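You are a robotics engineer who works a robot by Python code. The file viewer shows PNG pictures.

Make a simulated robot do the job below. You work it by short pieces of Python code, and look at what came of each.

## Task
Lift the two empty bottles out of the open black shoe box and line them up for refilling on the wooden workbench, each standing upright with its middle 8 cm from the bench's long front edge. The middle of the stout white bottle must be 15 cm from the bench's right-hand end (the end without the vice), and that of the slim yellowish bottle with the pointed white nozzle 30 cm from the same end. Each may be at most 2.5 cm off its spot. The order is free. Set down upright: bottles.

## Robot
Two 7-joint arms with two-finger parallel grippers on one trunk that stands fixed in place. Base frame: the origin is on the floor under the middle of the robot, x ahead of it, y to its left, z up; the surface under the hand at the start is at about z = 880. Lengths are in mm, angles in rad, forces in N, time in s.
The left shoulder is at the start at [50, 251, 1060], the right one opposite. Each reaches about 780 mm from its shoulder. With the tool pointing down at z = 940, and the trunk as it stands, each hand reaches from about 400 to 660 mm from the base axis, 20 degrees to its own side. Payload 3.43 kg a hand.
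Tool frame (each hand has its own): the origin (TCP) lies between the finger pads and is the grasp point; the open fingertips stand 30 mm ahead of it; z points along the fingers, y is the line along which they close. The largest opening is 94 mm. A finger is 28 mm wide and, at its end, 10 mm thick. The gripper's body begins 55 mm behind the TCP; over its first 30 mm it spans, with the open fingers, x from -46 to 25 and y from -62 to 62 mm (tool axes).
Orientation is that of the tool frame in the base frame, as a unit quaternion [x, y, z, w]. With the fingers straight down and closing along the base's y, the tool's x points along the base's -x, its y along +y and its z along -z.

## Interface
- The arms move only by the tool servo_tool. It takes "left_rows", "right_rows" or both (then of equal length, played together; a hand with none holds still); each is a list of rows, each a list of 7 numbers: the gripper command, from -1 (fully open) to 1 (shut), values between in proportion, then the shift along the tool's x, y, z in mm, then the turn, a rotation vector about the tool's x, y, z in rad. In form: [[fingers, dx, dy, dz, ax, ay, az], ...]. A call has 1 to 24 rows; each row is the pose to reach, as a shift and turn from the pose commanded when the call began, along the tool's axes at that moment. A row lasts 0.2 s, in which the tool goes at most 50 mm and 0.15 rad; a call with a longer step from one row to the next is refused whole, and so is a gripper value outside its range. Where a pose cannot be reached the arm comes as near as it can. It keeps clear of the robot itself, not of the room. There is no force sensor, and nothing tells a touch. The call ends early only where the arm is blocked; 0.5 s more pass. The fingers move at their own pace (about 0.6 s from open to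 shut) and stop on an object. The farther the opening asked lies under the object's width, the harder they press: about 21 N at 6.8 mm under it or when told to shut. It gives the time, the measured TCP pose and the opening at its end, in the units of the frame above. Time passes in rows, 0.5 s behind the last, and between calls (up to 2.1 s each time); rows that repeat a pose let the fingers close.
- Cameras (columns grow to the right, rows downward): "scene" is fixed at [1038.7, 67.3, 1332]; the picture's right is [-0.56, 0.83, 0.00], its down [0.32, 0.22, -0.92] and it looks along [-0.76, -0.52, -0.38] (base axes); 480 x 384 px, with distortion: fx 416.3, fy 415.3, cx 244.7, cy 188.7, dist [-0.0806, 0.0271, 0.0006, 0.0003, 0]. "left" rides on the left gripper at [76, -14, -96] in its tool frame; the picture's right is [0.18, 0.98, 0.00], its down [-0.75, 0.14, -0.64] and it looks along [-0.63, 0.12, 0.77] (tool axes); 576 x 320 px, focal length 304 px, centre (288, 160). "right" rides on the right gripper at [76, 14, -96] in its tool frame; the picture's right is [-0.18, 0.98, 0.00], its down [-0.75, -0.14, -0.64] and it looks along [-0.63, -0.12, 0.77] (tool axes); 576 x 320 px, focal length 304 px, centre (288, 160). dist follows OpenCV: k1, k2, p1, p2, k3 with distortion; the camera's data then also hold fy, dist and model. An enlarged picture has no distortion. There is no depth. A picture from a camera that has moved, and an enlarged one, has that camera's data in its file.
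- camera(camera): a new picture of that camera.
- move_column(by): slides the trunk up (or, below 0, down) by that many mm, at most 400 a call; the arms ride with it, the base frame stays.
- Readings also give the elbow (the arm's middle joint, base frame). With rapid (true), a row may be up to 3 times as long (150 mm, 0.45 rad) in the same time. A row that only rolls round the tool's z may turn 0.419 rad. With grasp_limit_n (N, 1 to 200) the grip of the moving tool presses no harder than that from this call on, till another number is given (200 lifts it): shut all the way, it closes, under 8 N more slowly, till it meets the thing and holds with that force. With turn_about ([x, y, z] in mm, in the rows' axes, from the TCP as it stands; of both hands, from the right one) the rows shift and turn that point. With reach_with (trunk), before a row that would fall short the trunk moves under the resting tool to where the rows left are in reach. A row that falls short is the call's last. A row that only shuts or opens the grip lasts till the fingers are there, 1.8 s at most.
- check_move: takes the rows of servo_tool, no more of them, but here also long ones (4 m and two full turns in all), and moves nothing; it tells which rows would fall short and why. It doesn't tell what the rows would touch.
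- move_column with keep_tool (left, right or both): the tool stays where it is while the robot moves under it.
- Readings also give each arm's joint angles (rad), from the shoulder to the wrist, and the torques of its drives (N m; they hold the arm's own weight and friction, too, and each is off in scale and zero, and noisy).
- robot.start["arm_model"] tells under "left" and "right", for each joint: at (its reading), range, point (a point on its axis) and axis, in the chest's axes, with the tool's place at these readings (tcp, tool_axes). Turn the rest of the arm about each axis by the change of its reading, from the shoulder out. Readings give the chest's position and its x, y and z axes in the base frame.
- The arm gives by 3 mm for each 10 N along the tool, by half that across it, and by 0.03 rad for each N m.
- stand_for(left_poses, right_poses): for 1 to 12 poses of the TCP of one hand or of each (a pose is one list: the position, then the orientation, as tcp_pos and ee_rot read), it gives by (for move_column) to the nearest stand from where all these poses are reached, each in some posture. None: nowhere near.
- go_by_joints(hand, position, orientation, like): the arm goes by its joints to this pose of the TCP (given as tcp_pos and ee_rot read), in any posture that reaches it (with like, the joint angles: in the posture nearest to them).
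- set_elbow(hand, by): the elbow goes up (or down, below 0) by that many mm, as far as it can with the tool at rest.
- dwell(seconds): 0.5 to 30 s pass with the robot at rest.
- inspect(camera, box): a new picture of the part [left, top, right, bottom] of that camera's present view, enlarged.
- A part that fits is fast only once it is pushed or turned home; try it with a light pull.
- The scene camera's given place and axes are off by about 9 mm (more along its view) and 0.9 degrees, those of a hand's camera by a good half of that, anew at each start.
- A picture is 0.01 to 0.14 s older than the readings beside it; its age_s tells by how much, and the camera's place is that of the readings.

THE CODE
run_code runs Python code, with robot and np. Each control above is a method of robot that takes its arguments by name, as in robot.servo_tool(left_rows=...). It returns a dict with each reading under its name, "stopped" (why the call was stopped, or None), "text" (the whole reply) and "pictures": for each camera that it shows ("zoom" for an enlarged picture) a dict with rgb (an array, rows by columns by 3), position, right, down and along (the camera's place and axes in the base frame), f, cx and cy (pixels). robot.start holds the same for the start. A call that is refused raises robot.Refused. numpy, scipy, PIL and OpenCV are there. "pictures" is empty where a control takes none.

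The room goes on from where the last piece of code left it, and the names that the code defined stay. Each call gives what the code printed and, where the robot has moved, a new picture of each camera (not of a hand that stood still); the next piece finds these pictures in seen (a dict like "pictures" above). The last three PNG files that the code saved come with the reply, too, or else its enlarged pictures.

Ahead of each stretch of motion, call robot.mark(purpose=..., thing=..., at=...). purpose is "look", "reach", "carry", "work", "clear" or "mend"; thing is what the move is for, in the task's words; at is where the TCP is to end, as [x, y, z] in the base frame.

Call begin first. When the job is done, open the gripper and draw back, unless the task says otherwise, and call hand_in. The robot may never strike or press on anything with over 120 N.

Request:
begin()

```text
The code runs in /workdir/runs/start0.
t: 0.0
left_tcp_pos: [334.2, -68.3, 1185.6]
left_ee_rot: [0.001, 1.0, 0.0, 0.0]
left_opening: 93.9
left_joint angles: [2.262, -0.164, -1.325, 1.012, -1.007, 1.99, -1.754]
left_joint torques: [9.9, 4.11, 4.55, -2.61, 0.0, 0.11, 0.07]
left_elbow: [268.8, 183.5, 1248.0]
right_tcp_pos: [354.6, -399.6, 1138.7]
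right_ee_rot: [0.0, 1.0, 0.0, 0.0]
right_opening: 94.1
right_joint angles: [-0.115, 2.236, 0.496, 1.616, -0.871, 1.815, -2.796]
right_joint torques: [6.77, 8.96, 4.52, -3.3, -0.12, 0.0, -0.06]
right_elbow: [93.0, -477.2, 1245.6]
trunk travel left (down, up): [-275.0, 157.0]
chest position: [-1.3, 0.4, 1058.9]
chest axes: [[1.0, 0.0, 0.0], [0.0, 1.0, 0.0], [0.0, 0.0, 1.0]]
at 0 s; pictures: scene, right, left
```

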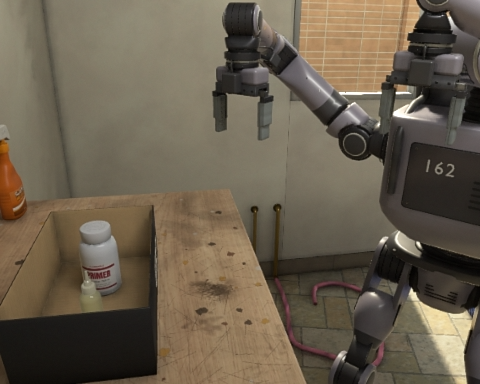

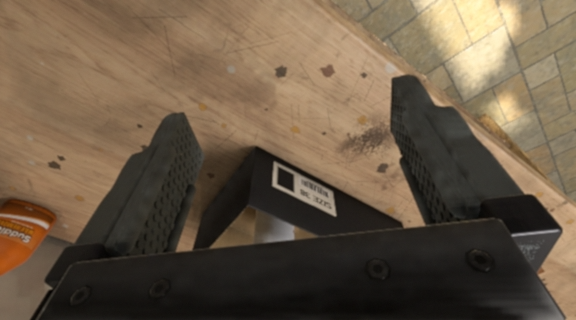

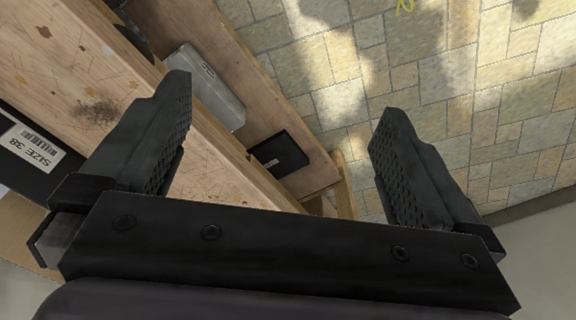

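```python
import numpy as np, json
from PIL import Image
st=robot.start
print(st.keys())
for k,v in st['pictures'].items():
    print(k,{a:(b if a!='rgb' else b.shape) for a,b in v.items()})
print(json.dumps(st['arm_model'],default=lambda x:x.tolist()))
for k,v in st['pictures'].items():
    im=Image.fromarray(v['rgb']); im=im.resize((im.width*2,im.height*2),Image.LANCZOS); im.save(f's_{k}.png')
```

```text
dict_keys(['stopped', 'text', 't', 'left_tcp_pos', 'left_ee_rot', 'left_opening', 'left_joint angles', 'left_joint torques', 'left_elbow', 'right_tcp_pos', 'right_ee_rot', 'right_opening', 'right_joint angles', 'right_joint torques', 'right_elbow', 'trunk travel left (down, up)', 'chest position', 'chest axes', 'pictures', 'arm_model'])
scene {'position': array([1038.7,   67.3, 1332. ]), 'right': array([-0.5611,  0.8277,  0.    ]), 'down': array([ 0.3174,  0.2152, -0.9235]), 'along': array([-0.7644, -0.5182, -0.3835]), 'f': 416.3, 'cx': 244.7, 'cy': 188.7, 'fy': 415.3, 'dist': array([-0.0806,  0.0271,  0.0006,  0.0003,  0.    ]), 'model': 'radial', 'age_s': 0.077, 'rgb': (384, 480, 3)}
right {'position': array([ 278.1, -385.9, 1236.8]), 'right': array([1.849e-01, 9.827e-01, 1.000e-04]), 'down': array([ 0.7526, -0.1416,  0.643 ]), 'along': array([ 0.632 , -0.1188, -0.7658]), 'f': 303.5, 'cx': 288.0, 'cy': 160.0, 'age_s': 0.045, 'rgb': (320, 576, 3)}
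left {'position': array([ 257.6,  -81.1, 1282.6]), 'right': array([-1.857e-01,  9.826e-01, -8.000e-04]), 'down': array([0.7534, 0.143 , 0.6418]), 'along': array([ 0.6308,  0.1187, -0.7669]), 'f': 303.5, 'cx': 288.0, 'cy': 160.0, 'age_s': 0.052, 'rgb': (320, 576, 3)}
{"left": {"at": [2.26212, -0.16371, -1.32453, 1.01247, -1.00775, 1.98985, -1.75458], "range": [[-1.15192, 2.96706], [-0.40143, 2.56563], [-2.56563, 2.56563], [0.03491, 2.51327], [-2.86234, 2.86234], [-2.00713, 2.00713], [-3.00197, 3.00197]], "point": [[50.0, 186.7, 0.0], [50.0, 251.1, 0.0], [117.9, 236.6, 56.2], [270.7, 183.5, 188.9], [301.9, 108.1, 236.2], [334.7, -67.7, 315.9], [334.7, -67.8, 260.9]], "axis": [[0.0, -1.0, 0.0], [-0.6376, 0.0, 0.7704], [-0.7601, 0.163, -0.6291], [0.5877, -0.2406, -0.7725], [-0.1675, 0.8979, -0.4071], [0.9831, 0.1833, -0.0001], [0.0001, 0.0002, 1.0]], "slides": [false, false, false, false, false, false, false], "tcp": [334.7, -67.8, 125.9], "tool_axes": [[-1.0, -0.0006, 0.0001], [-0.0006, 1.0, -0.0002], [-0.0001, -0.0002, -1.0]]}, "right": {"at": [-0.11589, 2.23612, 0.49602, 1.61652, -0.87092, 1.81479, -2.79532], "range": [[-1.15192, 2.96706], [-0.40143, 2.56563], [-2.56563, 2.56563], [0.03491, 2.51327], [-2.86234, 2.86234], [-2.00713, 2.00713], [-3.00197, 3.00197]], "point": [[50.0, -186.7, 0.0], [50.0, -251.1, 0.0], [56.4, -321.4, 54.7], [89.6, -479.4, 187.9], [176.0, -464.5, 222.7], [354.7, -399.9, 270.0], [354.7, -399.9, 215.0]], "axis": [[0.0, -1.0, 0.0], [-0.9933, 0.0, 0.1157], [0.0714, -0.7867, 0.6132], [-0.3926, 0.543, 0.7423], [0.9127, 0.3295, 0.2417], [-0.3396, 0.9406, 0.0], [0.0002, 0.0001, -1.0]], "slides": [false, false, false, false, false, false, false], "tcp": [354.7, -399.9, 80.0], "tool_axes": [[-1.0, -0.0002, -0.0002], [-0.0002, 1.0, 0.0001], [0.0002, 0.0001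, -1.0]]}}
at 0 s; pictures: s_scene.png, s_right.png, s_left.png
```

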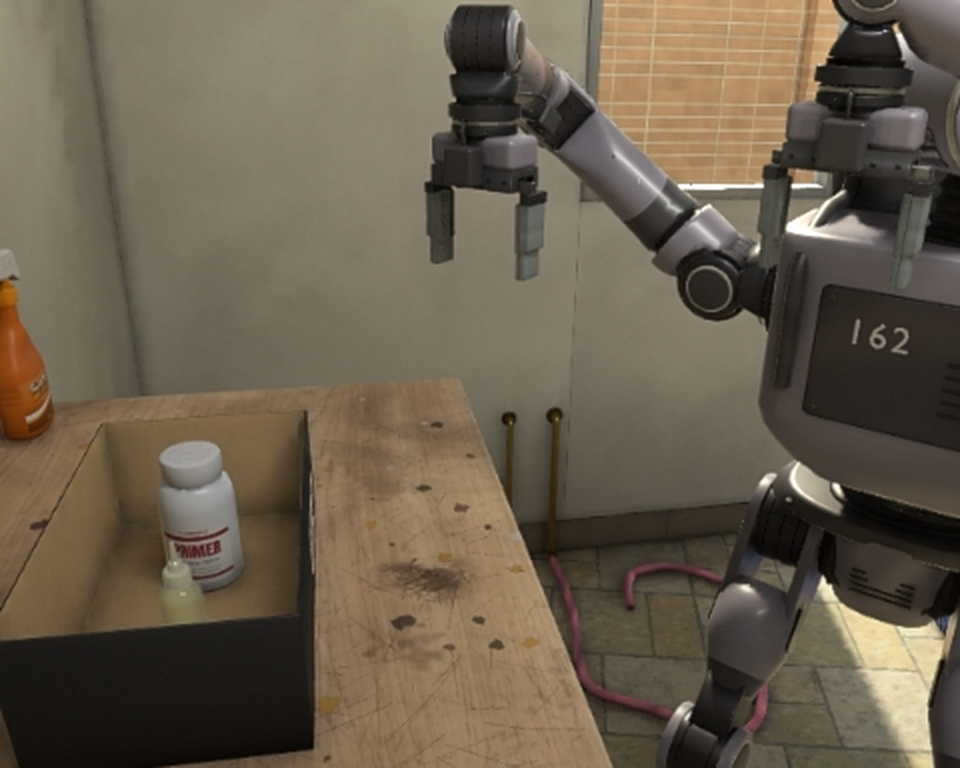

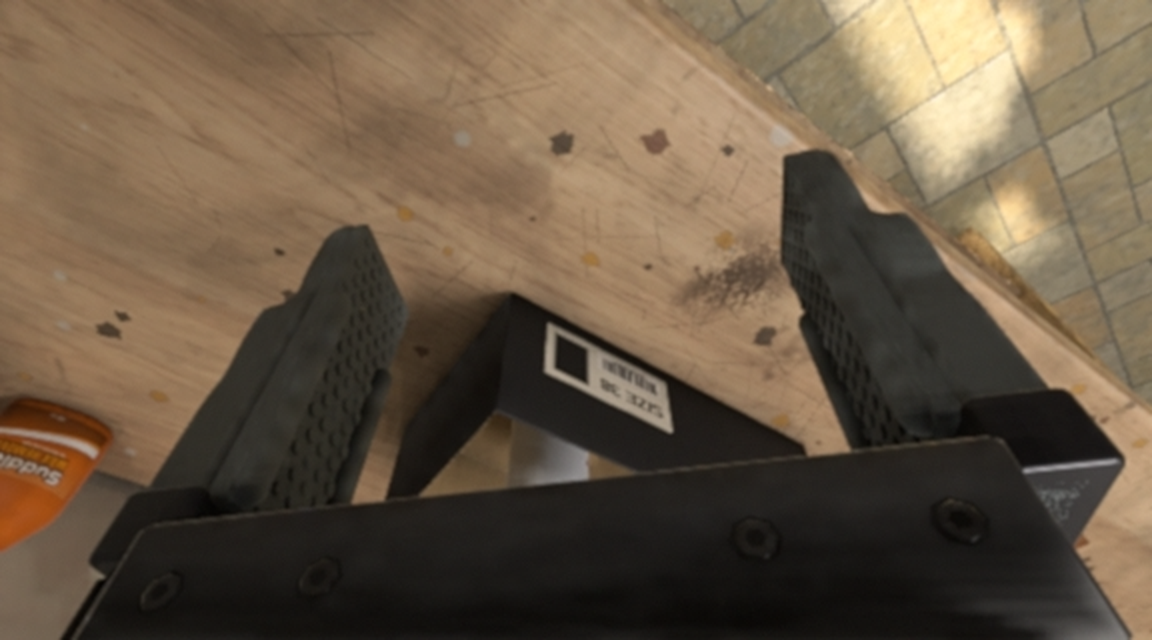

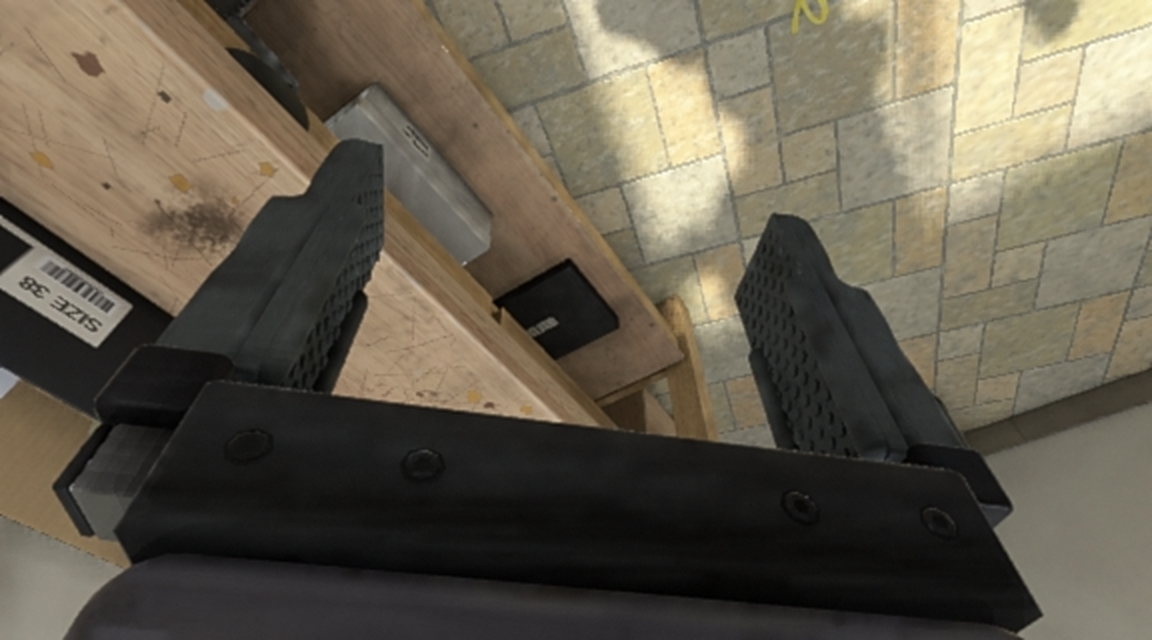

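```python
import cv2
from scipy.spatial.transform import Rotation as Rot
def ray(p,u,v):
    if 'dist' in p and p.get('dist') is not None:
        K=np.array([[p['f'],0,p['cx']],[0,p.get('fy',p['f']),p['cy']],[0,0,1.]])
        x,y=cv2.undistortPoints(np.array([[[u,v]]],float),K,np.array(p['dist'],float))[0,0]
    else:
        x=(u-p['cx'])/p['f'];y=(v-p['cy'])/p.get('fy',p['f'])
    d=np.array(p['along'])+x*np.array(p['right'])+y*np.array(p['down'])
    return np.array(p['position'],float),d/np.linalg.norm(d)
def onz(p,u,v,z):
    o,d=ray(p,u,v); return o+d*(z-o[2])/d[2]
def proj(p,P):
    q=np.array(P,float)-p['position']; x=q@p['right']/(q@p['along']); y=q@p['down']/(q@p['along'])
    if p.get('dist') is not None:
        k1,k2,p1,p2,k3=p['dist']; r2=x*x+y*y; s=1+k1*r2+k2*r2*r2+k3*r2**3
        x,y=x*s+2*p1*x*y+p2*(r2+2*x*x), y*s+p1*(r2+2*y*y)+2*p2*x*y
    return np.array([p['cx']+p['f']*x,p['cy']+p.get('fy',p['f'])*y])
def tri(obs):
    A=np.zeros((3,3));b=np.zeros(3);R=[]
    for p,u,v in obs:
        o,d=ray(p,u,v);M=np.eye(3)-np.outer(d,d);A+=M;b+=M@o;R.append((o,M))
    X=np.linalg.solve(A,b);return X,[round(float(np.linalg.norm(M@(X-o))),1) for o,M in R]
np.set_printoptions(precision=1,suppress=True)
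S0,R0,L0=[st['pictures'][k] for k in('scene','right','left')]
def zoom(cam,box,name):
    r=robot.inspect(camera=cam,box=box); p=r['pictures']['zoom']; Image.fromarray(p['rgb']).save(name+'.png')
    print(name,{a:(b if a!='rgb' else b.shape) for a,b in p.items() if a in('f','cx','cy','rgb')})
    return p
Z1=zoom('scene',[50,205,150,325],'z1')
Z2=zoom('scene',[130,170,290,298],'z2')
Z3=zoom('scene',[150,256,310,384],'z3')
```

```text
z1 {'f': 1293.8, 'cx': 697.7, 'cy': -51.1, 'rgb': (384, 480, 3)}
z2 {'f': 1233.5, 'cx': 344.2, 'cy': 55.8, 'rgb': (384, 480, 3)}
z3 {'f': 1209.7, 'cx': 283.7, 'cy': -196.6, 'rgb': (384, 480, 3)}
at 0 s; pictures: z1.png, z2.png, z3.png
```

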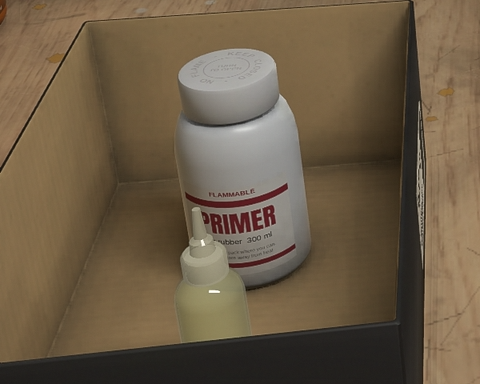

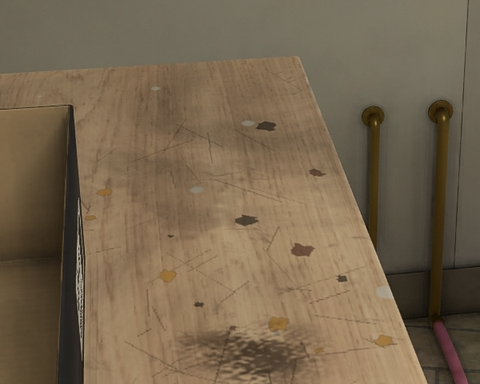

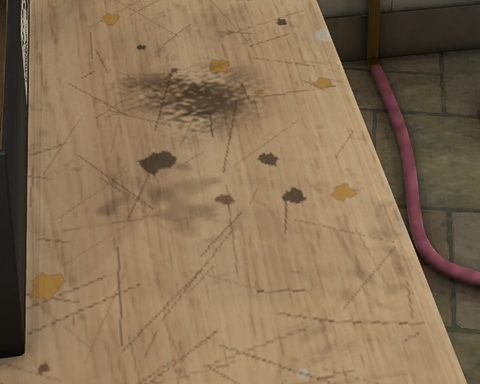

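```python
feat={'grey':[(Z2,197,190),(R0,462/2,138/2)],
'dark':[(Z2,246,220),(R0,562/2,143/2)],
'red':[(Z2,302,250),(R0,655/2,141/2),(L0,89/2,64/2)],
'sd':[(Z2,342,278),(R0,728/2,150/2),(L0,164/2,97/2)],
'white':[(Z2,384,292),(R0,780/2,135/2),(L0,213/2,99/2)],
'y1':[(Z2,168,275),(R0,591/2,259/2),(L0,41/2,160/2)],
'sd2':[(Z2,199,304),(R0,648/2,267/2),(L0,106/2,186/2)],
'y2':[(Z2,278,324),(R0,724/2,240/2),(L0,180/2,183/2)],
'y3':[(Z2,384,341),(L0,267/2,170/2)],
'dark2':[(Z3,157,161),(R0,765/2,336/2)]}
for k,o in feat.items():
    print(k,*tri(o),[onz(*x,880) for x in o])
    if len(o)==3: print('    RL',*tri(o[1:]))
print('corner',onz(Z2,298,56,880))
for u,v in[(0,73),(150,64)]: print('end',onz(Z2,u,v,880))
for u,v in[(340,150),(424,384)]: print('front',onz(Z2,u,v,880))
print('front',onz(Z3,460,384,880))
ZR1=zoom('right',[230,0,430,130],'zr1')
ZR2=zoom('right',[180,130,400,260],'zr2')
ZL1=zoom('left',[0,0,220,220],'zl1')
```

```text
grey [ 418.2 -485.5  878.9] [2.3, 2.3] [array([ 419.6, -487. ,  880. ]), array([ 416.4, -483. ,  880. ])]
dark [ 432.9 -425.9  879.3] [2.8, 2.8] [array([ 434. , -428.4,  880. ]), array([ 430.9, -423.4,  880. ])]
red [ 441. -369.  877.] [3.9, 2.3, 2.8] [array([ 444.5, -370.8,  880. ]), array([ 440.2, -366.9,  880. ]), array([ 437. , -364.5,  880. ])]
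    RL [ 439.8 -366.8  877.4] [1.5, 1.5]
sd [ 454.6 -325.5  877.8] [4.2, 3.0, 3.0] [array([ 458.2, -328. ,  880. ]), array([ 454.5, -322.9,  880. ]), array([ 450.5, -322.5,  880. ])]
    RL [ 452.5 -323.   879.9] [1.8, 1.8]
white [ 450.9 -294.1  876.8] [4.5, 3.5, 3.3] [array([ 456.5, -295.9,  880. ]), array([ 450.5, -291.4,  880. ]), array([ 445.8, -290.8,  880. ])]
    RL [ 448.3 -291.5  879.6] [2.1, 2.1]
y1 [ 519.1 -423.   878.3] [4.1, 2.7, 3.4] [array([ 520.5, -426.4,  880. ]), array([ 519.1, -420.4,  880. ]), array([ 514.1, -419. ,  880. ])]
    RL [ 516.7 -420.2  879.9] [2.1, 2.1]
sd2 [ 533.  -384.   878.1] [4.1, 2.9, 3.8] [array([ 535. , -387.1,  880. ]), array([ 533.4, -381.5,  880. ]), array([ 527.3, -379.8,  880. ])]
    RL [ 530.7 -381.4  879.5] [2.5, 2.5]
y2 [ 520.5 -329.8  877.3] [3.9, 3.1, 3.6] [array([ 524.1, -331.7,  880. ]), array([ 520.5, -327.4,  880. ]), array([ 514.7, -326.1,  880. ])]
    RL [ 518.  -327.4  879.4] [2.4, 2.4]
y3 [ 496.5 -267.9  874.6] [2.7, 2.7] [array([ 501.8, -267.1,  880. ]), array([ 492.2, -262.5,  880. ])]
dark2 [ 617.5 -301.2  880.9] [3.2, 3.2] [array([ 617.5, -305.4,  880. ]), array([ 616.1, -298.5,  880. ])]
corner [ 162.9 -579.7  880. ]
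end [ 350.6 -783.6  880. ]
end [ 256.9 -683.3  880. ]
front [ 303.7 -435.   880. ]
front [ 524.2 -225.4  880. ]
front [659.4 -93.6 880. ]
zr1 {'f': 747.1, 'cx': 184.6, 'cy': 393.8, 'rgb': (320, 576, 3)}
zr2 {'f': 747.1, 'cx': 283.1, 'cy': 73.8, 'rgb': (320, 576, 3)}
zl1 {'f': 441.5, 'cx': 418.9, 'cy': 232.7, 'rgb': (320, 576, 3)}
at 0 s; pictures: zr1.png, zr2.png, zl1.png
```

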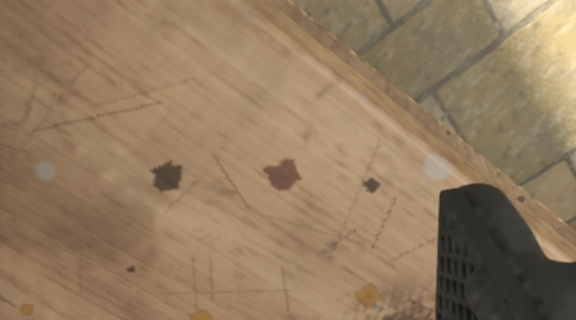

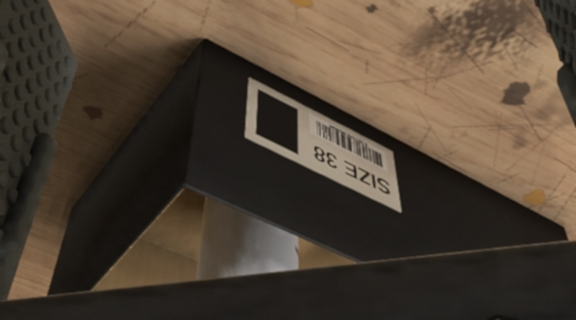

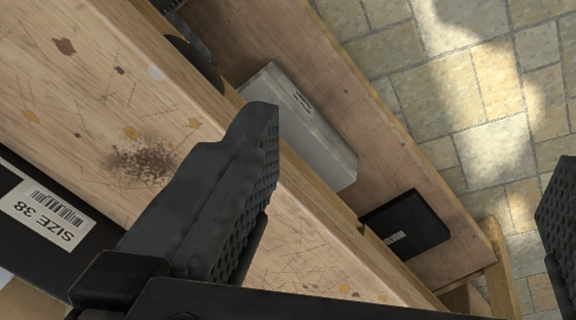

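```python
Z4=zoom('scene',[66,212,126,260],'z4')
Z5=zoom('scene',[60,264,130,320],'z5')
Z6=zoom('scene',[0,190,240,384],'z6')
for n in('z4','z5','z6'):
    im=Image.open(n+'.png'); im.resize((im.width*2,im.height*2),Image.LANCZOS).save(n+'.png')
```

```text
z4 {'f': 3210.2, 'cx': 1401.2, 'cy': -178.6, 'rgb': (384, 480, 3)}
z5 {'f': 2726.0, 'cx': 1237.2, 'cy': -497.8, 'rgb': (384, 480, 3)}
z6 {'f': 790.2, 'cx': 484.1, 'cy': -2.5, 'rgb': (384, 480, 3)}
at 0 s; pictures: z4.png, z5.png, z6.png
```

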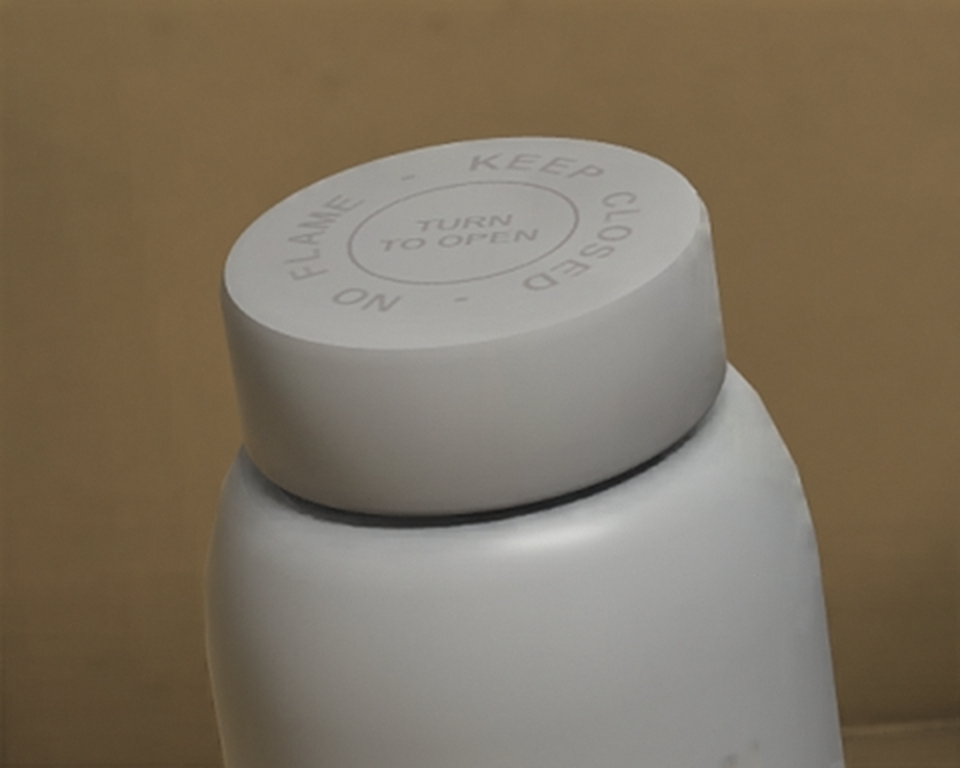

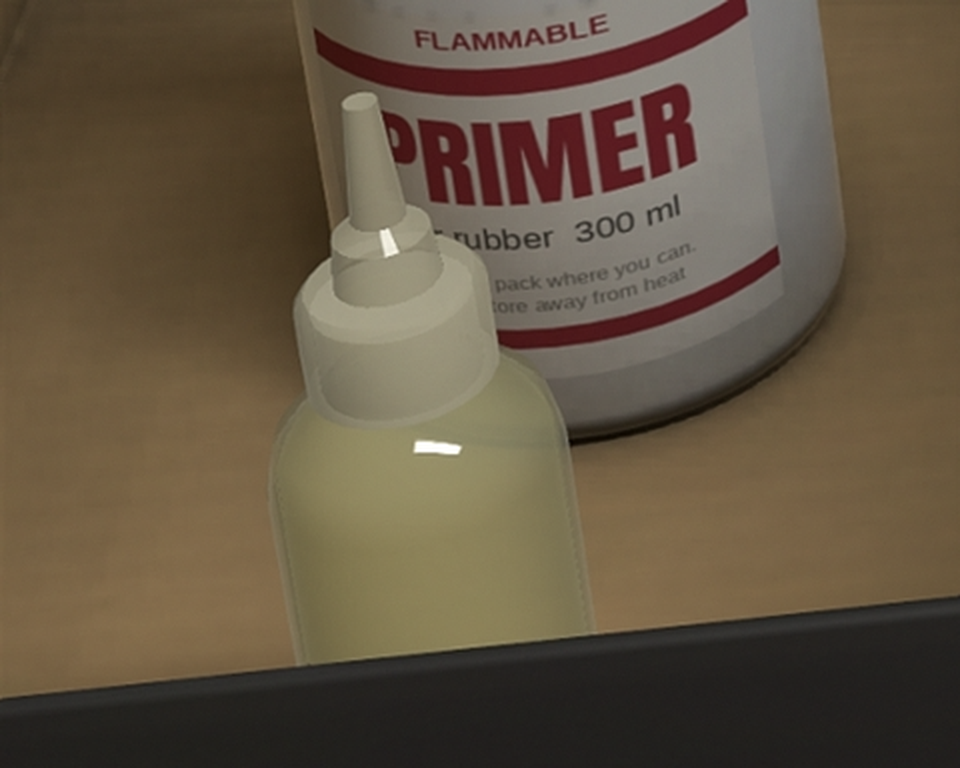

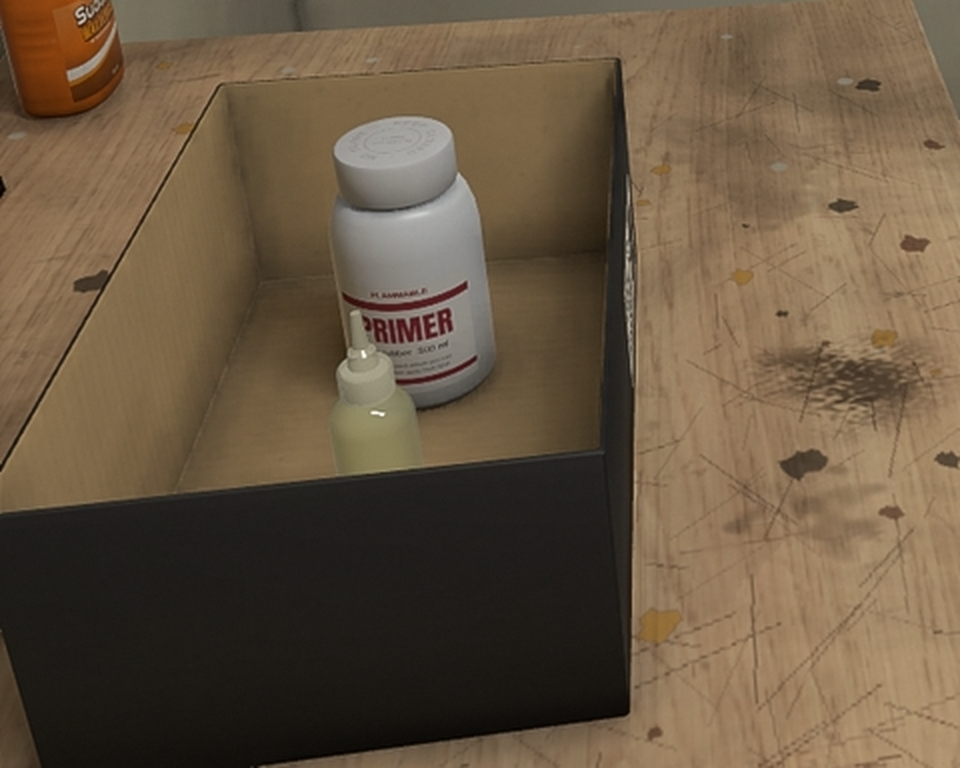

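```python
zb=879
print('box bottom far right',onz(ZR2,205,39,zb),' bottom near right R',onz(ZR2,565,229,zb),' scene',onz(Z6,629/2,712/2,zb))
print('box top far right',*tri([(ZR2,185,186),(Z6,618/2,59/2)]))
for h in(985,995,1005):
    print(h,[onz(Z6,u/2,v/2,h) for u,v in[(618,59),(219,85),(603,452),(0,514),(0,470)]])
print('inner bottom far left',onz(Z6,262/2,281/2,zb+3), 'far right', onz(Z6,608/2,252/2,zb+3))
# white bottle
for u,v in[(600,437),(700,412),(790,358),(835,295),(846,255)]:
    print('base',onz(Z5,u/2,v/2,zb+3))
for h in range(960,1030,10):
    a=onz(Z4,465/2,232/2,h); l=onz(Z4,224/2,280/2,h); r=onz(Z4,700/2,200/2,h)
    print(h,'cap',a,np.linalg.norm(l-r).round(1),' nozzle',onz(Z5,360/2,101/2,h))
print('white in R', [ray(ZR2,u,v) for u,v in[(203,200),(198,275),(299,240),(299,268)]])
```

```text
box bottom far right [ 537.8 -482.5  879. ]  bottom near right R [ 763.8 -259.9  879. ]  scene [ 756.5 -270.4  879. ]
box top far right [ 538.7 -483.9  996. ] [1.2, 1.2]
985 [array([ 521.6, -503.9,  985. ]), array([ 656.5, -647.5,  985. ]), array([ 749.1, -277.9,  985. ]), array([ 878.8, -415. ,  985. ]), array([ 868. , -436.9,  985. ])]
995 [array([ 536.5, -487.5,  995. ]), array([ 667.5, -626.9,  995. ]), array([ 757.4, -268. ,  995. ]), array([ 883.4, -401.1,  995. ]), array([ 872.9, -422.4,  995. ])]
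1005 [array([ 551.4, -471. , 1005. ]), array([ 678.5, -606.3, 1005. ]), array([ 765.8, -258. , 1005. ]), array([ 888. , -387.2, 1005. ]), array([ 877.8, -407.9, 1005. ])]
inner bottom far left [ 665.8 -626.6  882. ] far right [ 545.5 -499.2  882. ]
base [ 687.9 -469.   882. ]
base [ 677.  -462.4  882. ]
base [ 662.5 -461.8  882. ]
base [ 649.7 -467.9  882. ]
base [ 642.6 -473.9  882. ]
960 cap [ 616.8 -568.1  960. ] 55.8  nozzle [ 723.1 -452.8  960. ]
970 cap [ 628.2 -551.   970. ] 54.3  nozzle [ 731.6 -438.8  970. ]
980 cap [ 639.5 -533.9  980. ] 52.8  nozzle [ 740.1 -424.9  980. ]
990 cap [ 650.9 -516.8  990. ] 51.3  nozzle [ 748.5 -410.9  990. ]
1000 cap [ 662.2 -499.8 1000. ] 49.8  nozzle [ 757.  -396.9 1000. ]
1010 cap [ 673.5 -482.7 1010. ] 48.3  nozzle [ 765.5 -382.9 1010. ]
1020 cap [ 684.9 -465.6 1020. ] 46.8  nozzle [ 774.  -368.9 1020. ]
white in R [(array([ 278.1, -385.9, 1236.8]), array([ 0.7, -0.2, -0.6])), (array([ 278.1, -385.9, 1236.8]), array([ 0.8, -0.3, -0.6])), (array([ 278.1, -385.9, 1236.8]), array([ 0.8, -0.1, -0.6])), (array([ 278.1, -385.9, 1236.8]), array([ 0.8, -0.1, -0.6]))]
at 0 s; pictures: none, as the robot has not moved
```

```python
Z7=zoom('scene',[160,0,340,144],'z7')
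Z8=zoom('scene',[320,10,480,150],'z8')
for n in('z7','z8'):
    im=Image.open(n+'.png'); im.resize((im.width*2,im.height*2),Image.LANCZOS).save(n+'.png')
np.set_printoptions(precision=3,suppress=True)
def az(p,u,v):
    o,d=ray(p,u,v); return np.arctan2(d[1],d[0])
aR=[az(ZR2,*x) for x in[(203,200),(198,275),(299,240),(299,268)]]
aS=[az(Z4,*x) for x in[(206/2,600/2),(222/2,760/2),(815/2,560/2),(843/2,760/2)]]
print(np.degrees(aR),np.degrees(aS))
def isect(o1,a1,o2,a2):
    A=np.array([[np.cos(a1),-np.cos(a2)],[np.sin(a1),-np.sin(a2)]]); t=np.linalg.solve(A,o2[:2]-o1[:2]); return o1[:2]+t[0]*A[:,0],t
print(isect(R0['position'],np.mean(aR),S0['position'],np.mean(aS)))
m=st['arm_model']['right']
def fk(q,m=m):
    P=np.array(m['point'],float);A=np.array(m['axis'],float);A/=np.linalg.norm(A,axis=1)[:,None]
    T=np.eye(4);pts=[]
    for i in range(7):
        pts.append((T@np.r_[P[i],1])[:3])
        R=Rot.from_rotvec(A[i]*(q[i]-m['at'][i])).as_matrix();M=np.eye(4);M[:3,:3]=R;M[:3,3]=P[i]-R@P[i];T=T@M
    return (T@np.r_[m['tcp'],1])[:3],T[:3,:3]@np.array(m['tool_axes']).T,np.array(pts)
for e in[0.035,0.1,0.2,0.3,0.4,0.5,0.6,0.8]:
    q=list(m['at']);q[3]=e;p,R,pts=fk(q);print(e,np.linalg.norm(pts[5]-pts[1]))
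```

```text
z7 {'f': 1077.9, 'cx': 225.9, 'cy': 499.9, 'rgb': (384, 480, 3)}
z8 {'f': 1087.3, 'cx': -177.3, 'cy': 485.6, 'rgb': (384, 480, 3)}
[-18.55  -18.287  -9.149  -9.201] [-120.844 -120.736 -126.255 -126.261]
(array([ 674.049, -483.129]), array([407.712, 660.259]))
0.035 586.2554658514127
0.1 586.9097217561005
0.2 586.706161760212
0.3 585.0365381889542
0.4 581.9050276399396
0.5 577.3194637572326
0.6 571.2913178352109
0.8 554.9711740631697
at 0 s; pictures: z7.png, z8.png
```

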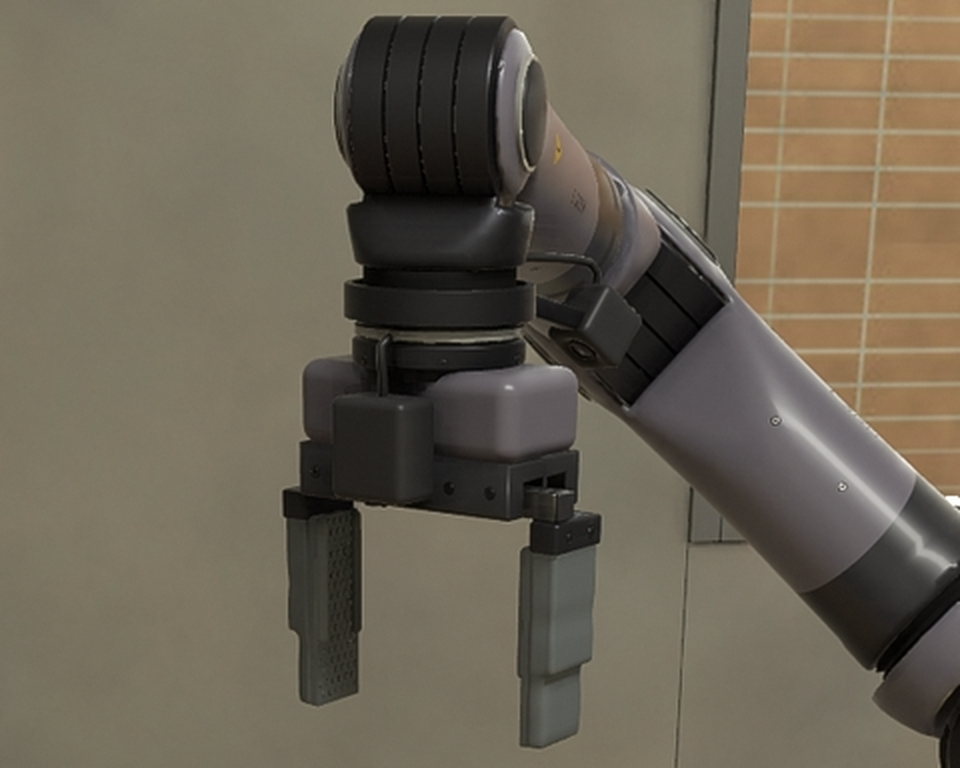

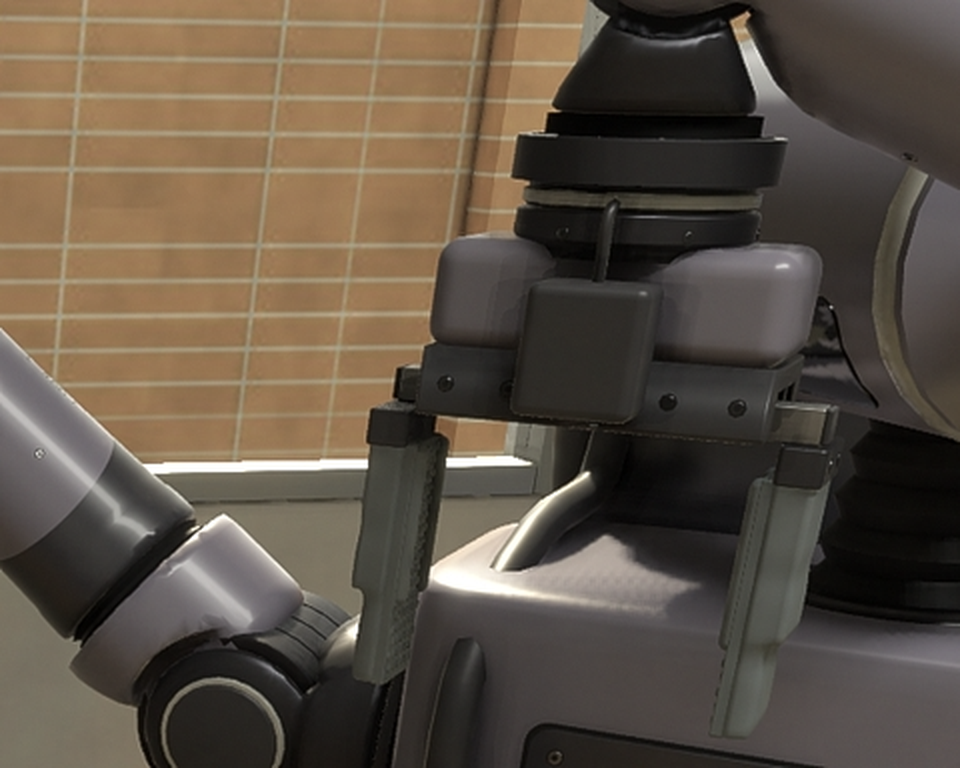

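```python
np.set_printoptions(precision=1,suppress=True)
def ori(a,t):
    a,t=np.radians([a,t]); z=np.array([np.sin(t)*np.cos(a),np.sin(t)*np.sin(a),-np.cos(t)]); x=np.array([np.cos(t)*np.cos(a),np.cos(t)*np.sin(a),np.sin(t)])
    return Rot.from_matrix(np.c_[x,np.cross(z,x),z])
cmd={'p':np.array(st['right_tcp_pos'],float),'R':Rot.from_quat(st['right_ee_rot'])}
def rows_of(poses):
    Ri=cmd['R'].inv()
    return [[float(g)]+list(map(float,Ri.apply(np.array(p)-cmd['p'])))+list(map(float,(Ri*R).as_rotvec())) for p,R,g in poses]
def steps(poses):
    P=[cmd['p']]+[np.array(x[0]) for x in poses];R=[cmd['R']]+[x[1] for x in poses]
    return max(np.linalg.norm(P[i+1]-P[i]) for i in range(len(poses))),max((R[i].inv()*R[i+1]).magnitude() for i in range(len(poses)))
def ease(s): return s*s*(3-2*s)
def first_path(P1,a,t,n=24):
    out=[]
    for i in range(1,n+1):
        s=i/n; roll=np.radians(180-a)*s
        ax=np.array([np.sin(np.radians(a)),-np.cos(np.radians(a)),0])
        R=Rot.from_rotvec(ax*np.radians(t)*s)*cmd['R']*Rot.from_rotvec([0,0,roll])
        e=ease(s); p=cmd['p']+(P1-cmd['p'])*e; p[2]=cmd['p'][2]+(P1[2]-cmd['p'][2])*e**2.5
        out.append((p,R,-1))
    return out
Wg=np.array([671,-487,968.]); Rw=ori(-21,35)
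P1=Wg-125*Rw.apply([0,0,1])
path=first_path(P1,-21,35); print(P1,steps(path),(path[-1][1].inv()*Rw).magnitude())
print(robot.check_move(right_rows=rows_of(path))['text'])
sub=path[2::3]
print(robot.check_move(right_rows=rows_of(sub+[(Wg,Rw,-1),(Wg+[-10,4,70],Rw,-1),(Wg+[-25,10,140],Rw,-1)]))['text'])
for t in(36,40,44,48):
    Ry=ori(-14,t); Yg=np.array([745,-415,957.])-18*Ry.apply([0,0,1])
    print(t,robot.check_move(right_rows=rows_of(sub+[(Yg-100*Ry.apply([0,0,1]),Ry,-1),(Yg,Ry,-1)]))['text'])
    print('  ',robot.stand_for(right_poses=[list(map(float,np.r_[Yg,Ry.as_quat()]))])['text'])
```

```text
[ 604.1 -461.3 1070.4] (np.float64(16.54644861339169), 0.14836692073826807) 2.094638191802386e-16
right hand would fall short: row 22 (row 22: joint 1, 2 at its end (1 is at the shoulder); short by 6.0 mm and 4.294 rad; another posture of the arm reaches the last pose; with reach_with the robot looks for a place from which the rows are in reach)
right hand would fall short: row 8, 9, 10, 11 (row 8: joint 1, 2 at its end (1 is at the shoulder); short by 10.0 mm and 3.944 rad; another posture of the arm reaches the last pose; with reach_with the robot looks for a place from which the rows are in reach)
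36 right hand would fall short: row 8, 9, 10 (row 8: joint 1, 2 at its end (1 is at the shoulder); short by 10.0 mm and 3.944 rad; no clear posture reaches the last pose from here; it does with the tool turned by [-0.122, -0.506, 0.0] rad about the base axes; with reach_with the robot looks for a place from which the rows are in reach)
   by: None
40 right hand would fall short: row 8, 9, 10 (row 8: joint 1, 2 at its end (1 is at the shoulder); short by 10.0 mm and 3.944 rad; another posture of the arm reaches the last pose; with reach_with the robot looks for a place from which the rows are in reach)
   by: None
44 right hand would fall short: row 8, 9, 10 (row 8: joint 1, 2 at its end (1 is at the shoulder); short by 10.0 mm and 3.944 rad; another posture of the arm reaches the last pose; with reach_with the robot looks for a place from which the rows are in reach)
   by: None
48 right hand would fall short: row 8, 9, 10 (row 8: joint 1, 2 at its end (1 is at the shoulder); short by 10.0 mm and 3.944 rad; another posture of the arm reaches the last pose; with reach_with the robot looks for a place from which the rows are in reach)
   by: None
at 0 s; pictures: scene
```

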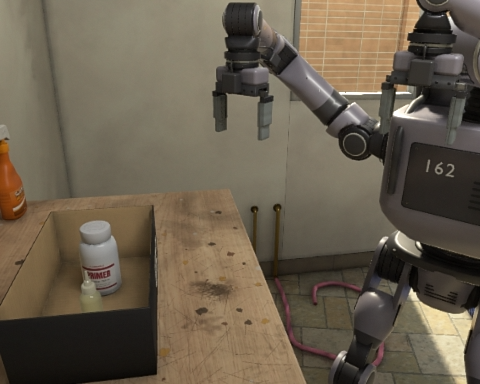

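```python
def rows_of(poses):
    Ri=cmd['R'].inv();out=[];prev=np.zeros(3)
    for p,R,g in poses:
        v=(Ri*R).as_rotvec();n=np.linalg.norm(v)
        if n>1e-6:
            v2=v*(1-2*np.pi/n)
            if np.linalg.norm(v2-prev)<np.linalg.norm(v-prev): v=v2
        prev=v
        out.append([float(g)]+list(map(float,Ri.apply(np.array(p)-cmd['p'])))+list(map(float,v)))
    return out
print(robot.check_move(right_rows=rows_of(path))['text'])
print(robot.check_move(right_rows=rows_of(sub+[(Wg,Rw,-1),(Wg+[-10,4,70],Rw,-1),(Wg+[-25,10,140],Rw,-1)]))['text'])
print('W',robot.stand_for(right_poses=[list(map(float,np.r_[Wg,Rw.as_quat()]))])['text'])
for t in(36,40,44,48,52,56,60):
    Ry=ori(-14,t); Yg=np.array([745,-415,957.])-18*Ry.apply([0,0,1])
    w=Yg-190*Ry.apply([0,0,1])
    print(t,np.linalg.norm(w-[49,-251,1059]).round(1),robot.check_move(right_rows=rows_of(sub+[(Yg-100*Ry.apply([0,0,1]),Ry,-1),(Yg,Ry,-1)]))['text'])
    print('  ',robot.stand_for(right_poses=[list(map(float,np.r_[Yg,Ry.as_quat()]))])['text'])
```

```text
every row is in reach
every row is in reach
W by: 100.0
36 596.5 right hand would fall short: row 10 (row 10: joint 1, 2 at its end (1 is at the shoulder); short by 87.0 mm and 0.0 rad; no clear posture reaches the last pose from here; it does with the tool turned by [-0.122, -0.506, 0.0] rad about the base axes; with reach_with the robot looks for a place from which the rows are in reach)
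   by: None
40 584.2 right hand would fall short: row 10 (row 10: joint 1, 2 at its end (1 is at the shoulder); short by 57.0 mm and 0.0 rad; another posture of the arm reaches the last pose; with reach_with the robot looks for a place from which the rows are in reach)
   by: None
44 572.6 right hand would fall short: row 10 (row 10: joint 1, 2 at its end (1 is at the shoulder); short by 38.0 mm and 0.0 rad; another posture of the arm reaches the last pose; with reach_with the robot looks for a place from which the rows are in reach)
   by: None
48 561.7 right hand would fall short: row 10 (row 10: joint 1, 2 at its end (1 is at the shoulder); short by 26.0 mm and 0.0 rad; another posture of the arm reaches the last pose; with reach_with the robot looks for a place from which the rows are in reach)
   by: None
52 551.8 right hand would fall short: row 10 (row 10: joint 1, 2 at its end (1 is at the shoulder); short by 17.0 mm and 0.0 rad; another posture of the arm reaches the last pose; with reach_with the robot looks for a place from which the rows are in reach)
   by: 0.0
56 542.8 right hand would fall short: row 10 (row 10: joint 1, 2 at its end (1 is at the shoulder); short by 11.0 mm and 0.0 rad; another posture of the arm reaches the last pose; with reach_with the robot looks for a place from which the rows are in reach)
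   by: 0.0
60 535.0 right hand would fall short: row 10 (row 10: joint 1, 2 at its end (1 is at the shoulder); short by 7.0 mm and 0.0 rad; another posture of the arm reaches the last pose; with reach_with the robot looks for a place from which the rows are in reach)
   by: 0.0
at 0 s; pictures: scene
```

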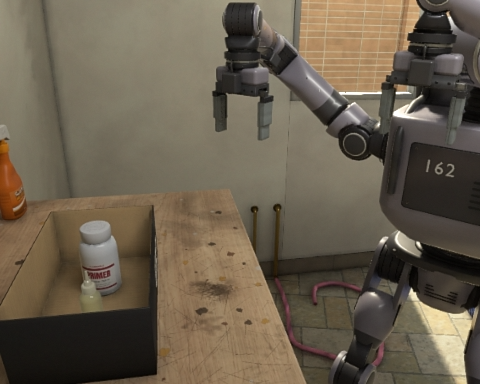

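```python
from scipy.optimize import least_squares
rng=np.array(m['range']); chest=np.array(st['chest position'])
def ik(p,R,q0,ch=chest,w=0.5):
    q0=np.clip(q0,rng[:,0]+1e-3,rng[:,1]-1e-3)
    def f(q):
        a,M,_=fk(q); return np.r_[a+ch-p,200*Rot.from_matrix(M@R.as_matrix().T).as_rotvec(),w*(q-q0)]
    r=least_squares(f,q0,bounds=(rng[:,0],rng[:,1])); return r.x,np.linalg.norm(r.fun[:6])
q0=np.array(st['right_joint angles'])
np.set_printoptions(precision=2,suppress=True)
rs=np.random.RandomState(0);sol=[]
for i in range(60):
    g=np.array([rs.uniform(0.8,2.4),rs.uniform(0,1.2),rs.uniform(-2.4,2.4),1.,rs.uniform(-2.5,2.5),rs.uniform(-1.5,1.5),rs.uniform(-2.8,2.8)])
    q,e=ik(P1,Rw,g)
    if e<1:
        T=np.array([fk(q0+(q-q0)*s)[0]+chest for s in np.linspace(0,1,21)])
        d=(P1-T[0])/np.linalg.norm(P1-T[0]); dev=np.linalg.norm((T-T[0])-np.outer((T-T[0])@d,d),axis=1).max()
        sol.append((np.linalg.norm(q-q0),q,fk(q)[2][3]+chest,dev,T[:,2].min()))
for s in sorted(sol,key=lambda s:s[0])[:30]: print(round(s[0],2),s[1],s[2].round(0),round(s[3]),round(s[4]))
```

```text
4.29 [ 1.37  0.63 -0.38  1.15 -2.63  1.8   0.29] [ 293. -420. 1028.] 220 993
4.29 [ 1.38  0.65 -0.43  1.15 -2.58  1.79  0.32] [ 289. -425. 1031.] 218 993
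4.3 [ 1.33  0.5  -0.15  1.15 -2.86  1.86  0.16] [ 308. -391. 1015.] 228 995
4.3 [ 1.33  0.5  -0.15  1.15 -2.86  1.86  0.16] [ 308. -391. 1015.] 228 995
4.3 [ 1.33  0.5  -0.15  1.15 -2.86  1.86  0.16] [ 308. -391. 1015.] 228 995
4.3 [ 1.39  0.67 -0.47  1.15 -2.55  1.78  0.33] [ 287. -428. 1034.] 217 993
4.3 [ 1.39  0.67 -0.47  1.15 -2.54  1.78  0.34] [ 287. -429. 1034.] 217 993
4.3 [ 1.4   0.68 -0.49  1.15 -2.53  1.77  0.34] [ 286. -430. 1035.] 217 993
4.33 [ 1.44  0.73 -0.62  1.15 -2.42  1.73  0.39] [ 278. -441. 1045.] 214 991
4.33 [ 1.45  0.74 -0.63  1.15 -2.41  1.73  0.4 ] [ 277. -442. 1047.] 213 991
4.41 [ 1.54  0.81 -0.86  1.15 -2.24  1.65  0.47] [ 264. -457. 1066.] 210 987
4.41 [ 1.55  0.82 -0.88  1.15 -2.23  1.65  0.48] [ 264. -457. 1068.] 210 986
4.53 [ 1.32  0.48 -0.11  1.15  0.24 -1.86 -3.  ] [ 311. -386. 1013.] 349 1069
4.53 [ 1.32  0.48 -0.11  1.15  0.24 -1.86 -3.  ] [ 311. -386. 1013.] 349 1069
4.53 [ 1.32  0.48 -0.11  1.15  0.24 -1.86 -3.  ] [ 311. -386. 1013.] 349 1069
4.53 [ 1.32  0.48 -0.11  1.15  0.24 -1.86 -3.  ] [ 311. -386. 1013.] 349 1069
4.53 [ 1.32  0.48 -0.11  1.15  0.24 -1.86 -3.  ] [ 311. -386. 1013.] 349 1069
4.53 [ 1.32  0.48 -0.11  1.15  0.24 -1.86 -3.  ] [ 311. -386. 1013.] 349 1069
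4.53 [ 1.32  0.48 -0.11  1.15  0.24 -1.86 -3.  ] [ 311. -386. 1013.] 349 1069
4.53 [ 1.32  0.48 -0.11  1.15  0.24 -1.86 -3.  ] [ 311. -386. 1013.] 349 1069
4.53 [ 1.32  0.48 -0.11  1.15  0.24 -1.86 -3.  ] [ 311. -386. 1013.] 349 1069
4.54 [ 1.34  0.55 -0.24  1.15  0.37 -1.84 -2.93] [ 302. -402. 1019.] 338 1070
4.68 [ 1.53  0.81 -0.83  1.15  0.88 -1.66 -2.68] [ 266. -455. 1064.] 291 1070
4.76 [ 1.63  0.86 -1.04  1.15  1.01 -1.59 -2.63] [ 256. -464. 1081.] 277 1070
4.78 [ 1.83 -0.22  1.41  1.15  1.76  1.36 -0.6 ] [ 333. -206. 1138.] 392 967
4.82 [ 2.09 -0.2   1.87  1.15  1.36  1.1  -0.59] [ 308. -210. 1201.] 431 924
4.84 [ 1.96  0.91 -1.63  1.15 -1.8   1.39  0.6 ] [ 234. -473. 1133.] 203 962
4.86 [ 1.73  0.89 -1.23  1.15  1.13 -1.53 -2.59] [ 248. -469. 1098.] 263 1069
4.92 [ 2.32 -0.07  2.32  1.15  0.87  0.86 -0.45] [ 276. -245. 1252.] 475 870
4.96 [ 1.47 -0.    0.68  1.15  2.44  1.74 -0.38] [ 346. -262. 1043.] 352 1013
at 0 s; pictures: none, as the robot has not moved
```

```python
def jpath(qa,qb,ch=chest,n=21):
    F=[fk(qa+(qb-qa)*s) for s in np.linspace(0,1,n)]
    T=np.array([f[0]+ch for f in F]);E=np.array([f[2][3]+ch for f in F])
    d=(T[-1]-T[0])/np.linalg.norm(T[-1]-T[0]); dev=np.linalg.norm((T-T[0])-np.outer((T-T[0])@d,d),axis=1).max()
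    return T,E,dev
q=q0.copy()
for p,R,g in path: q,e=ik(p,R,q)
print('pre',q,e,fk(q)[2][3]+chest)
def follow(q,a,b,n=8,ch=chest):
    for s in np.linspace(0,1,n+1)[1:]:
        q,e=ik(a[0]+(b[0]-a[0])*s,a[1]*Rot.from_rotvec((a[1].inv()*b[1]).as_rotvec()*s),q,ch)
    print(b[0],q,round(e,1),(fk(q)[2][3]+ch).round(0)); return q
Rp=ori(-35,35);Wp=np.array([326,-532,966.])
way=[(P1,Rw),(Wg,Rw),(Wg+[-25,10,140],Rw),(np.array([430,-490,1108.]),Rp),(Wp,Rp),(Wp-90*Rp.apply([0,0,1]),Rp),(np.array([320,-470,1110.]),Rp)]
for a,b in zip(way[:-1],way[1:]): q=follow(q,a,b)
qa=q
Ry=ori(-14,44);Yg=np.array([745,-415,957.])-18*Ry.apply([0,0,1]);P2=Yg-140*Ry.apply([0,0,1]);P2[2]=1100
for g in([1.4,0.6,-0.4,1.1,-2.6,1.7,0.3],[1.5,0.8,-0.9,1.1,-2.2,1.6,0.4],[1.9,0.9,-1.6,1.1,-1.8,1.4,0.6]):
    qb,e=ik(P2,Ry,np.array(g));T,E,dev=jpath(qa,qb);print(qb,e,dev,T[:,2].min());print(T[::4].round(0).tolist())
    qb,e=ik(P1+[-20,8,40],Rw,np.array(g));T,E,dev=jpath(q0,qb);print('A',qb,e,dev,T[:,2].min());print(T[::4].round(0).tolist())
```

```text
pre [-0.64  2.57  0.28  1.15 -0.9   0.87  0.47] 0.0005584701092655 [ 214.98 -408.15 1250.1 ]
[ 671. -487.  968.] [-1.12  2.57  0.55  0.74 -0.96  0.83  0.35] 0.0 [ 286. -404. 1155.]
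[ 646. -477. 1108.] [-0.94  2.57  0.8   0.65 -1.14  1.17  0.31] 0.0 [ 265. -401. 1198.]
[ 430. -490. 1108.] [-0.07  2.    0.44  1.79 -1.57  1.45  0.97] 0.0 [  76. -517. 1190.]
[ 326. -532.  966.] [-0.14  1.01  0.82  2.22 -2.23  1.94  0.62] 0.0 [  42. -511.  913.]
[ 283.71 -502.39 1039.72] [-0.51  1.25  1.32  2.3  -1.85  2.01  0.84] 0.0 [  17. -539.  991.]
[ 320. -470. 1110.] [ 0.13  1.59  0.72  2.14 -1.68  2.01  1.02] 0.1 [  61. -548. 1079.]
[ 1.4   0.53 -0.45  1.2  -2.63  1.69  0.33] 0.00021524952804106602 119.90179820046922 1035.0059909604545
[[320.0, -470.0, 1110.0], [360.0, -523.0, 1089.0], [420.0, -544.0, 1056.0], [498.0, -523.0, 1035.0], [577.0, -466.0, 1048.0], [639.0, -388.0, 1100.0]]
A [ 1.45  0.64 -0.41  1.19 -2.59  1.9   0.31] 0.0003054850628356843 217.31673855602125 1014.2956501722091
[[353.0, -400.0, 1139.0], [341.0, -527.0, 1129.0], [355.0, -599.0, 1072.0], [417.0, -604.0, 1021.0], [509.0, -549.0, 1026.0], [584.0, -453.0, 1110.0]]
[ 1.57  0.71 -0.89  1.2  -2.28  1.54  0.51] 0.0003343589473248289 98.24231871993577 1033.674295715811
[[320.0, -470.0, 1110.0], [365.0, -509.0, 1082.0], [430.0, -516.0, 1049.0], [507.0, -488.0, 1034.0], [581.0, -439.0, 1048.0], [639.0, -388.0, 1100.0]]
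A [ 1.63  0.82 -0.87  1.19 -2.21  1.75  0.49] 0.0003118481385125466 207.15504197234077 1009.056808646122
[[353.0, -400.0, 1139.0], [339.0, -522.0, 1124.0], [353.0, -587.0, 1064.0], [418.0, -586.0, 1014.0], [509.0, -533.0, 1023.0], [584.0, -453.0, 1110.0]]
[ 1.94  0.8  -1.57  1.2  -1.89  1.29  0.66] 0.00037153322734076016 84.56228665709658 1020.6558915868264
[[320.0, -470.0, 1110.0], [374.0, -489.0, 1069.0], [447.0, -471.0, 1034.0], [524.0, -428.0, 1021.0], [590.0, -389.0, 1038.0], [639.0, -388.0, 1100.0]]
A [ 2.02  0.91 -1.57  1.19 -1.81  1.5   0.6 ] 0.00023203187731525503 200.44271963024673 987.4197599508333
[[353.0, -400.0, 1139.0], [335.0, -523.0, 1113.0], [356.0, -574.0, 1040.0], [431.0, -554.0, 990.0], [521.0, -499.0, 1010.0], [584.0, -453.0, 1110.0]]
at 0 s; pictures: none, as the robot has not moved
```

```python
log=[]
def run(poses,**kw):
    r=robot.servo_tool(right_rows=rows_of(poses),**kw)
    cmd['p']=np.array(poses[-1][0],float);cmd['R']=poses[-1][1];log.append(r)
    report(r);return r
def report(r):
    print('t',r['t'],'stopped',r['stopped'],'tcp',r['right_tcp_pos'],'err',np.array(r['right_tcp_pos'])-cmd['p'],'rot err deg',np.degrees((Rot.from_quat(r['right_ee_rot'])*cmd['R'].inv()).as_rotvec()),'open',r['right_opening'])
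    print('q',r['right_joint angles'],'elbow',r['right_elbow'],'chest',r['chest position'],'tau',r['right_joint torques'])
def save(p,name,k=2):
    im=Image.fromarray(p['rgb']); im.resize((im.width*k,im.height*k),Image.LANCZOS).save(name+'.png')
robot.mark(purpose='reach',thing='stout white bottle',at=[float(x) for x in P1])
r=run(path); print(r['text']); print(r['pictures'].keys())
```

```text
t 5.3 stopped None tcp [603.8, -461.4, 1073.4] err [-0.27 -0.09  3.01] rot err deg [-0.15 -0.15 -0.07] open 94.1
q [-0.717, 2.419, 0.579, 1.162, -1.213, 1.009, 0.581] elbow [215.5, -440.2, 1220.9] chest [-1.3, 0.5, 1058.7] tau [13.25, 6.42, 4.23, -3.62, -0.52, -0.52, 0.0]
t: 5.3
left_tcp_pos: [334.3, -68.1, 1185.6]
left_ee_rot: [0.001, 1.0, 0.0, 0.0]
left_opening: 93.9
left_joint angles: [2.262, -0.164, -1.325, 1.011, -1.007, 1.99, -1.756]
left_joint torques: [10.47, 3.63, 4.34, -2.6, 0.0, 0.12, 0.03]
left_elbow: [272.0, 184.4, 1249.7]
right_tcp_pos: [603.8, -461.4, 1073.4]
right_ee_rot: [0.937, -0.174, 0.297, 0.056]
right_opening: 94.1
right_joint angles: [-0.717, 2.419, 0.579, 1.162, -1.213, 1.009, 0.581]
right_joint torques: [13.25, 6.42, 4.23, -3.62, -0.52, -0.52, 0.0]
right_elbow: [215.5, -440.2, 1220.9]
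right joints allow a turn about the tool's z of: [2.443, -3.491]
trunk travel left (down, up): [-275.0, 157.0]
chest position: [-1.3, 0.5, 1058.7]
chest axes: [[1.0, 0.0, 0.0], [0.0, 1.0, -0.0001], [0.0, 0.0001, 1.0]]
dict_keys([])
at 5 s; pictures: scene, right
```

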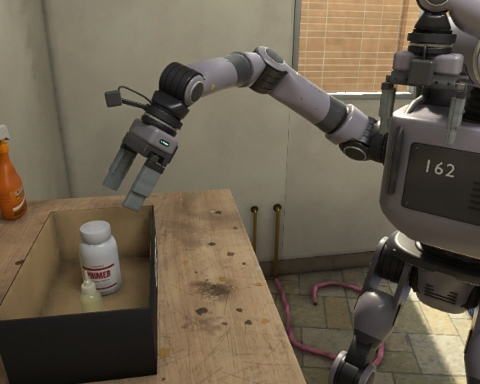

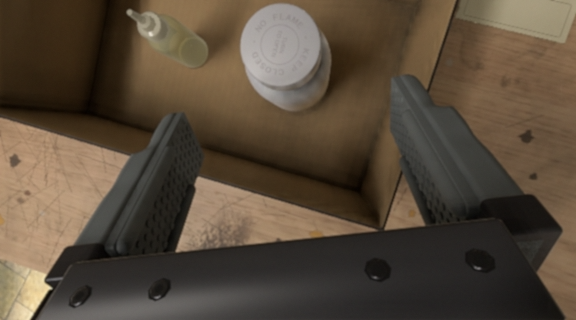

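```python
R1=seen['right'];S1=seen['scene']
ZA=zoom('right',[190,0,400,117],'za');ZB=zoom('right',[100,0,240,78],'zb')
save(ZA,'za');save(ZB,'zb');save(R1,'r1')
print(robot.dwell.__doc__ if hasattr(robot.dwell,'__doc__') else '')
print(R1['position'],ZA['position'],ZB['position'])
```

```text
za {'f': 830.1, 'cx': 268.9, 'cy': 437.6, 'rgb': (320, 576, 3)}
zb {'f': 1245.1, 'cx': 772.1, 'cy': 656.4, 'rgb': (320, 576, 3)}
None
[ 604.8 -477.3 1193.6] [ 604.8 -477.3 1193.6] [ 604.8 -477.3 1193.6]
at 5 s; pictures: za.png, zb.png, r1.png
```

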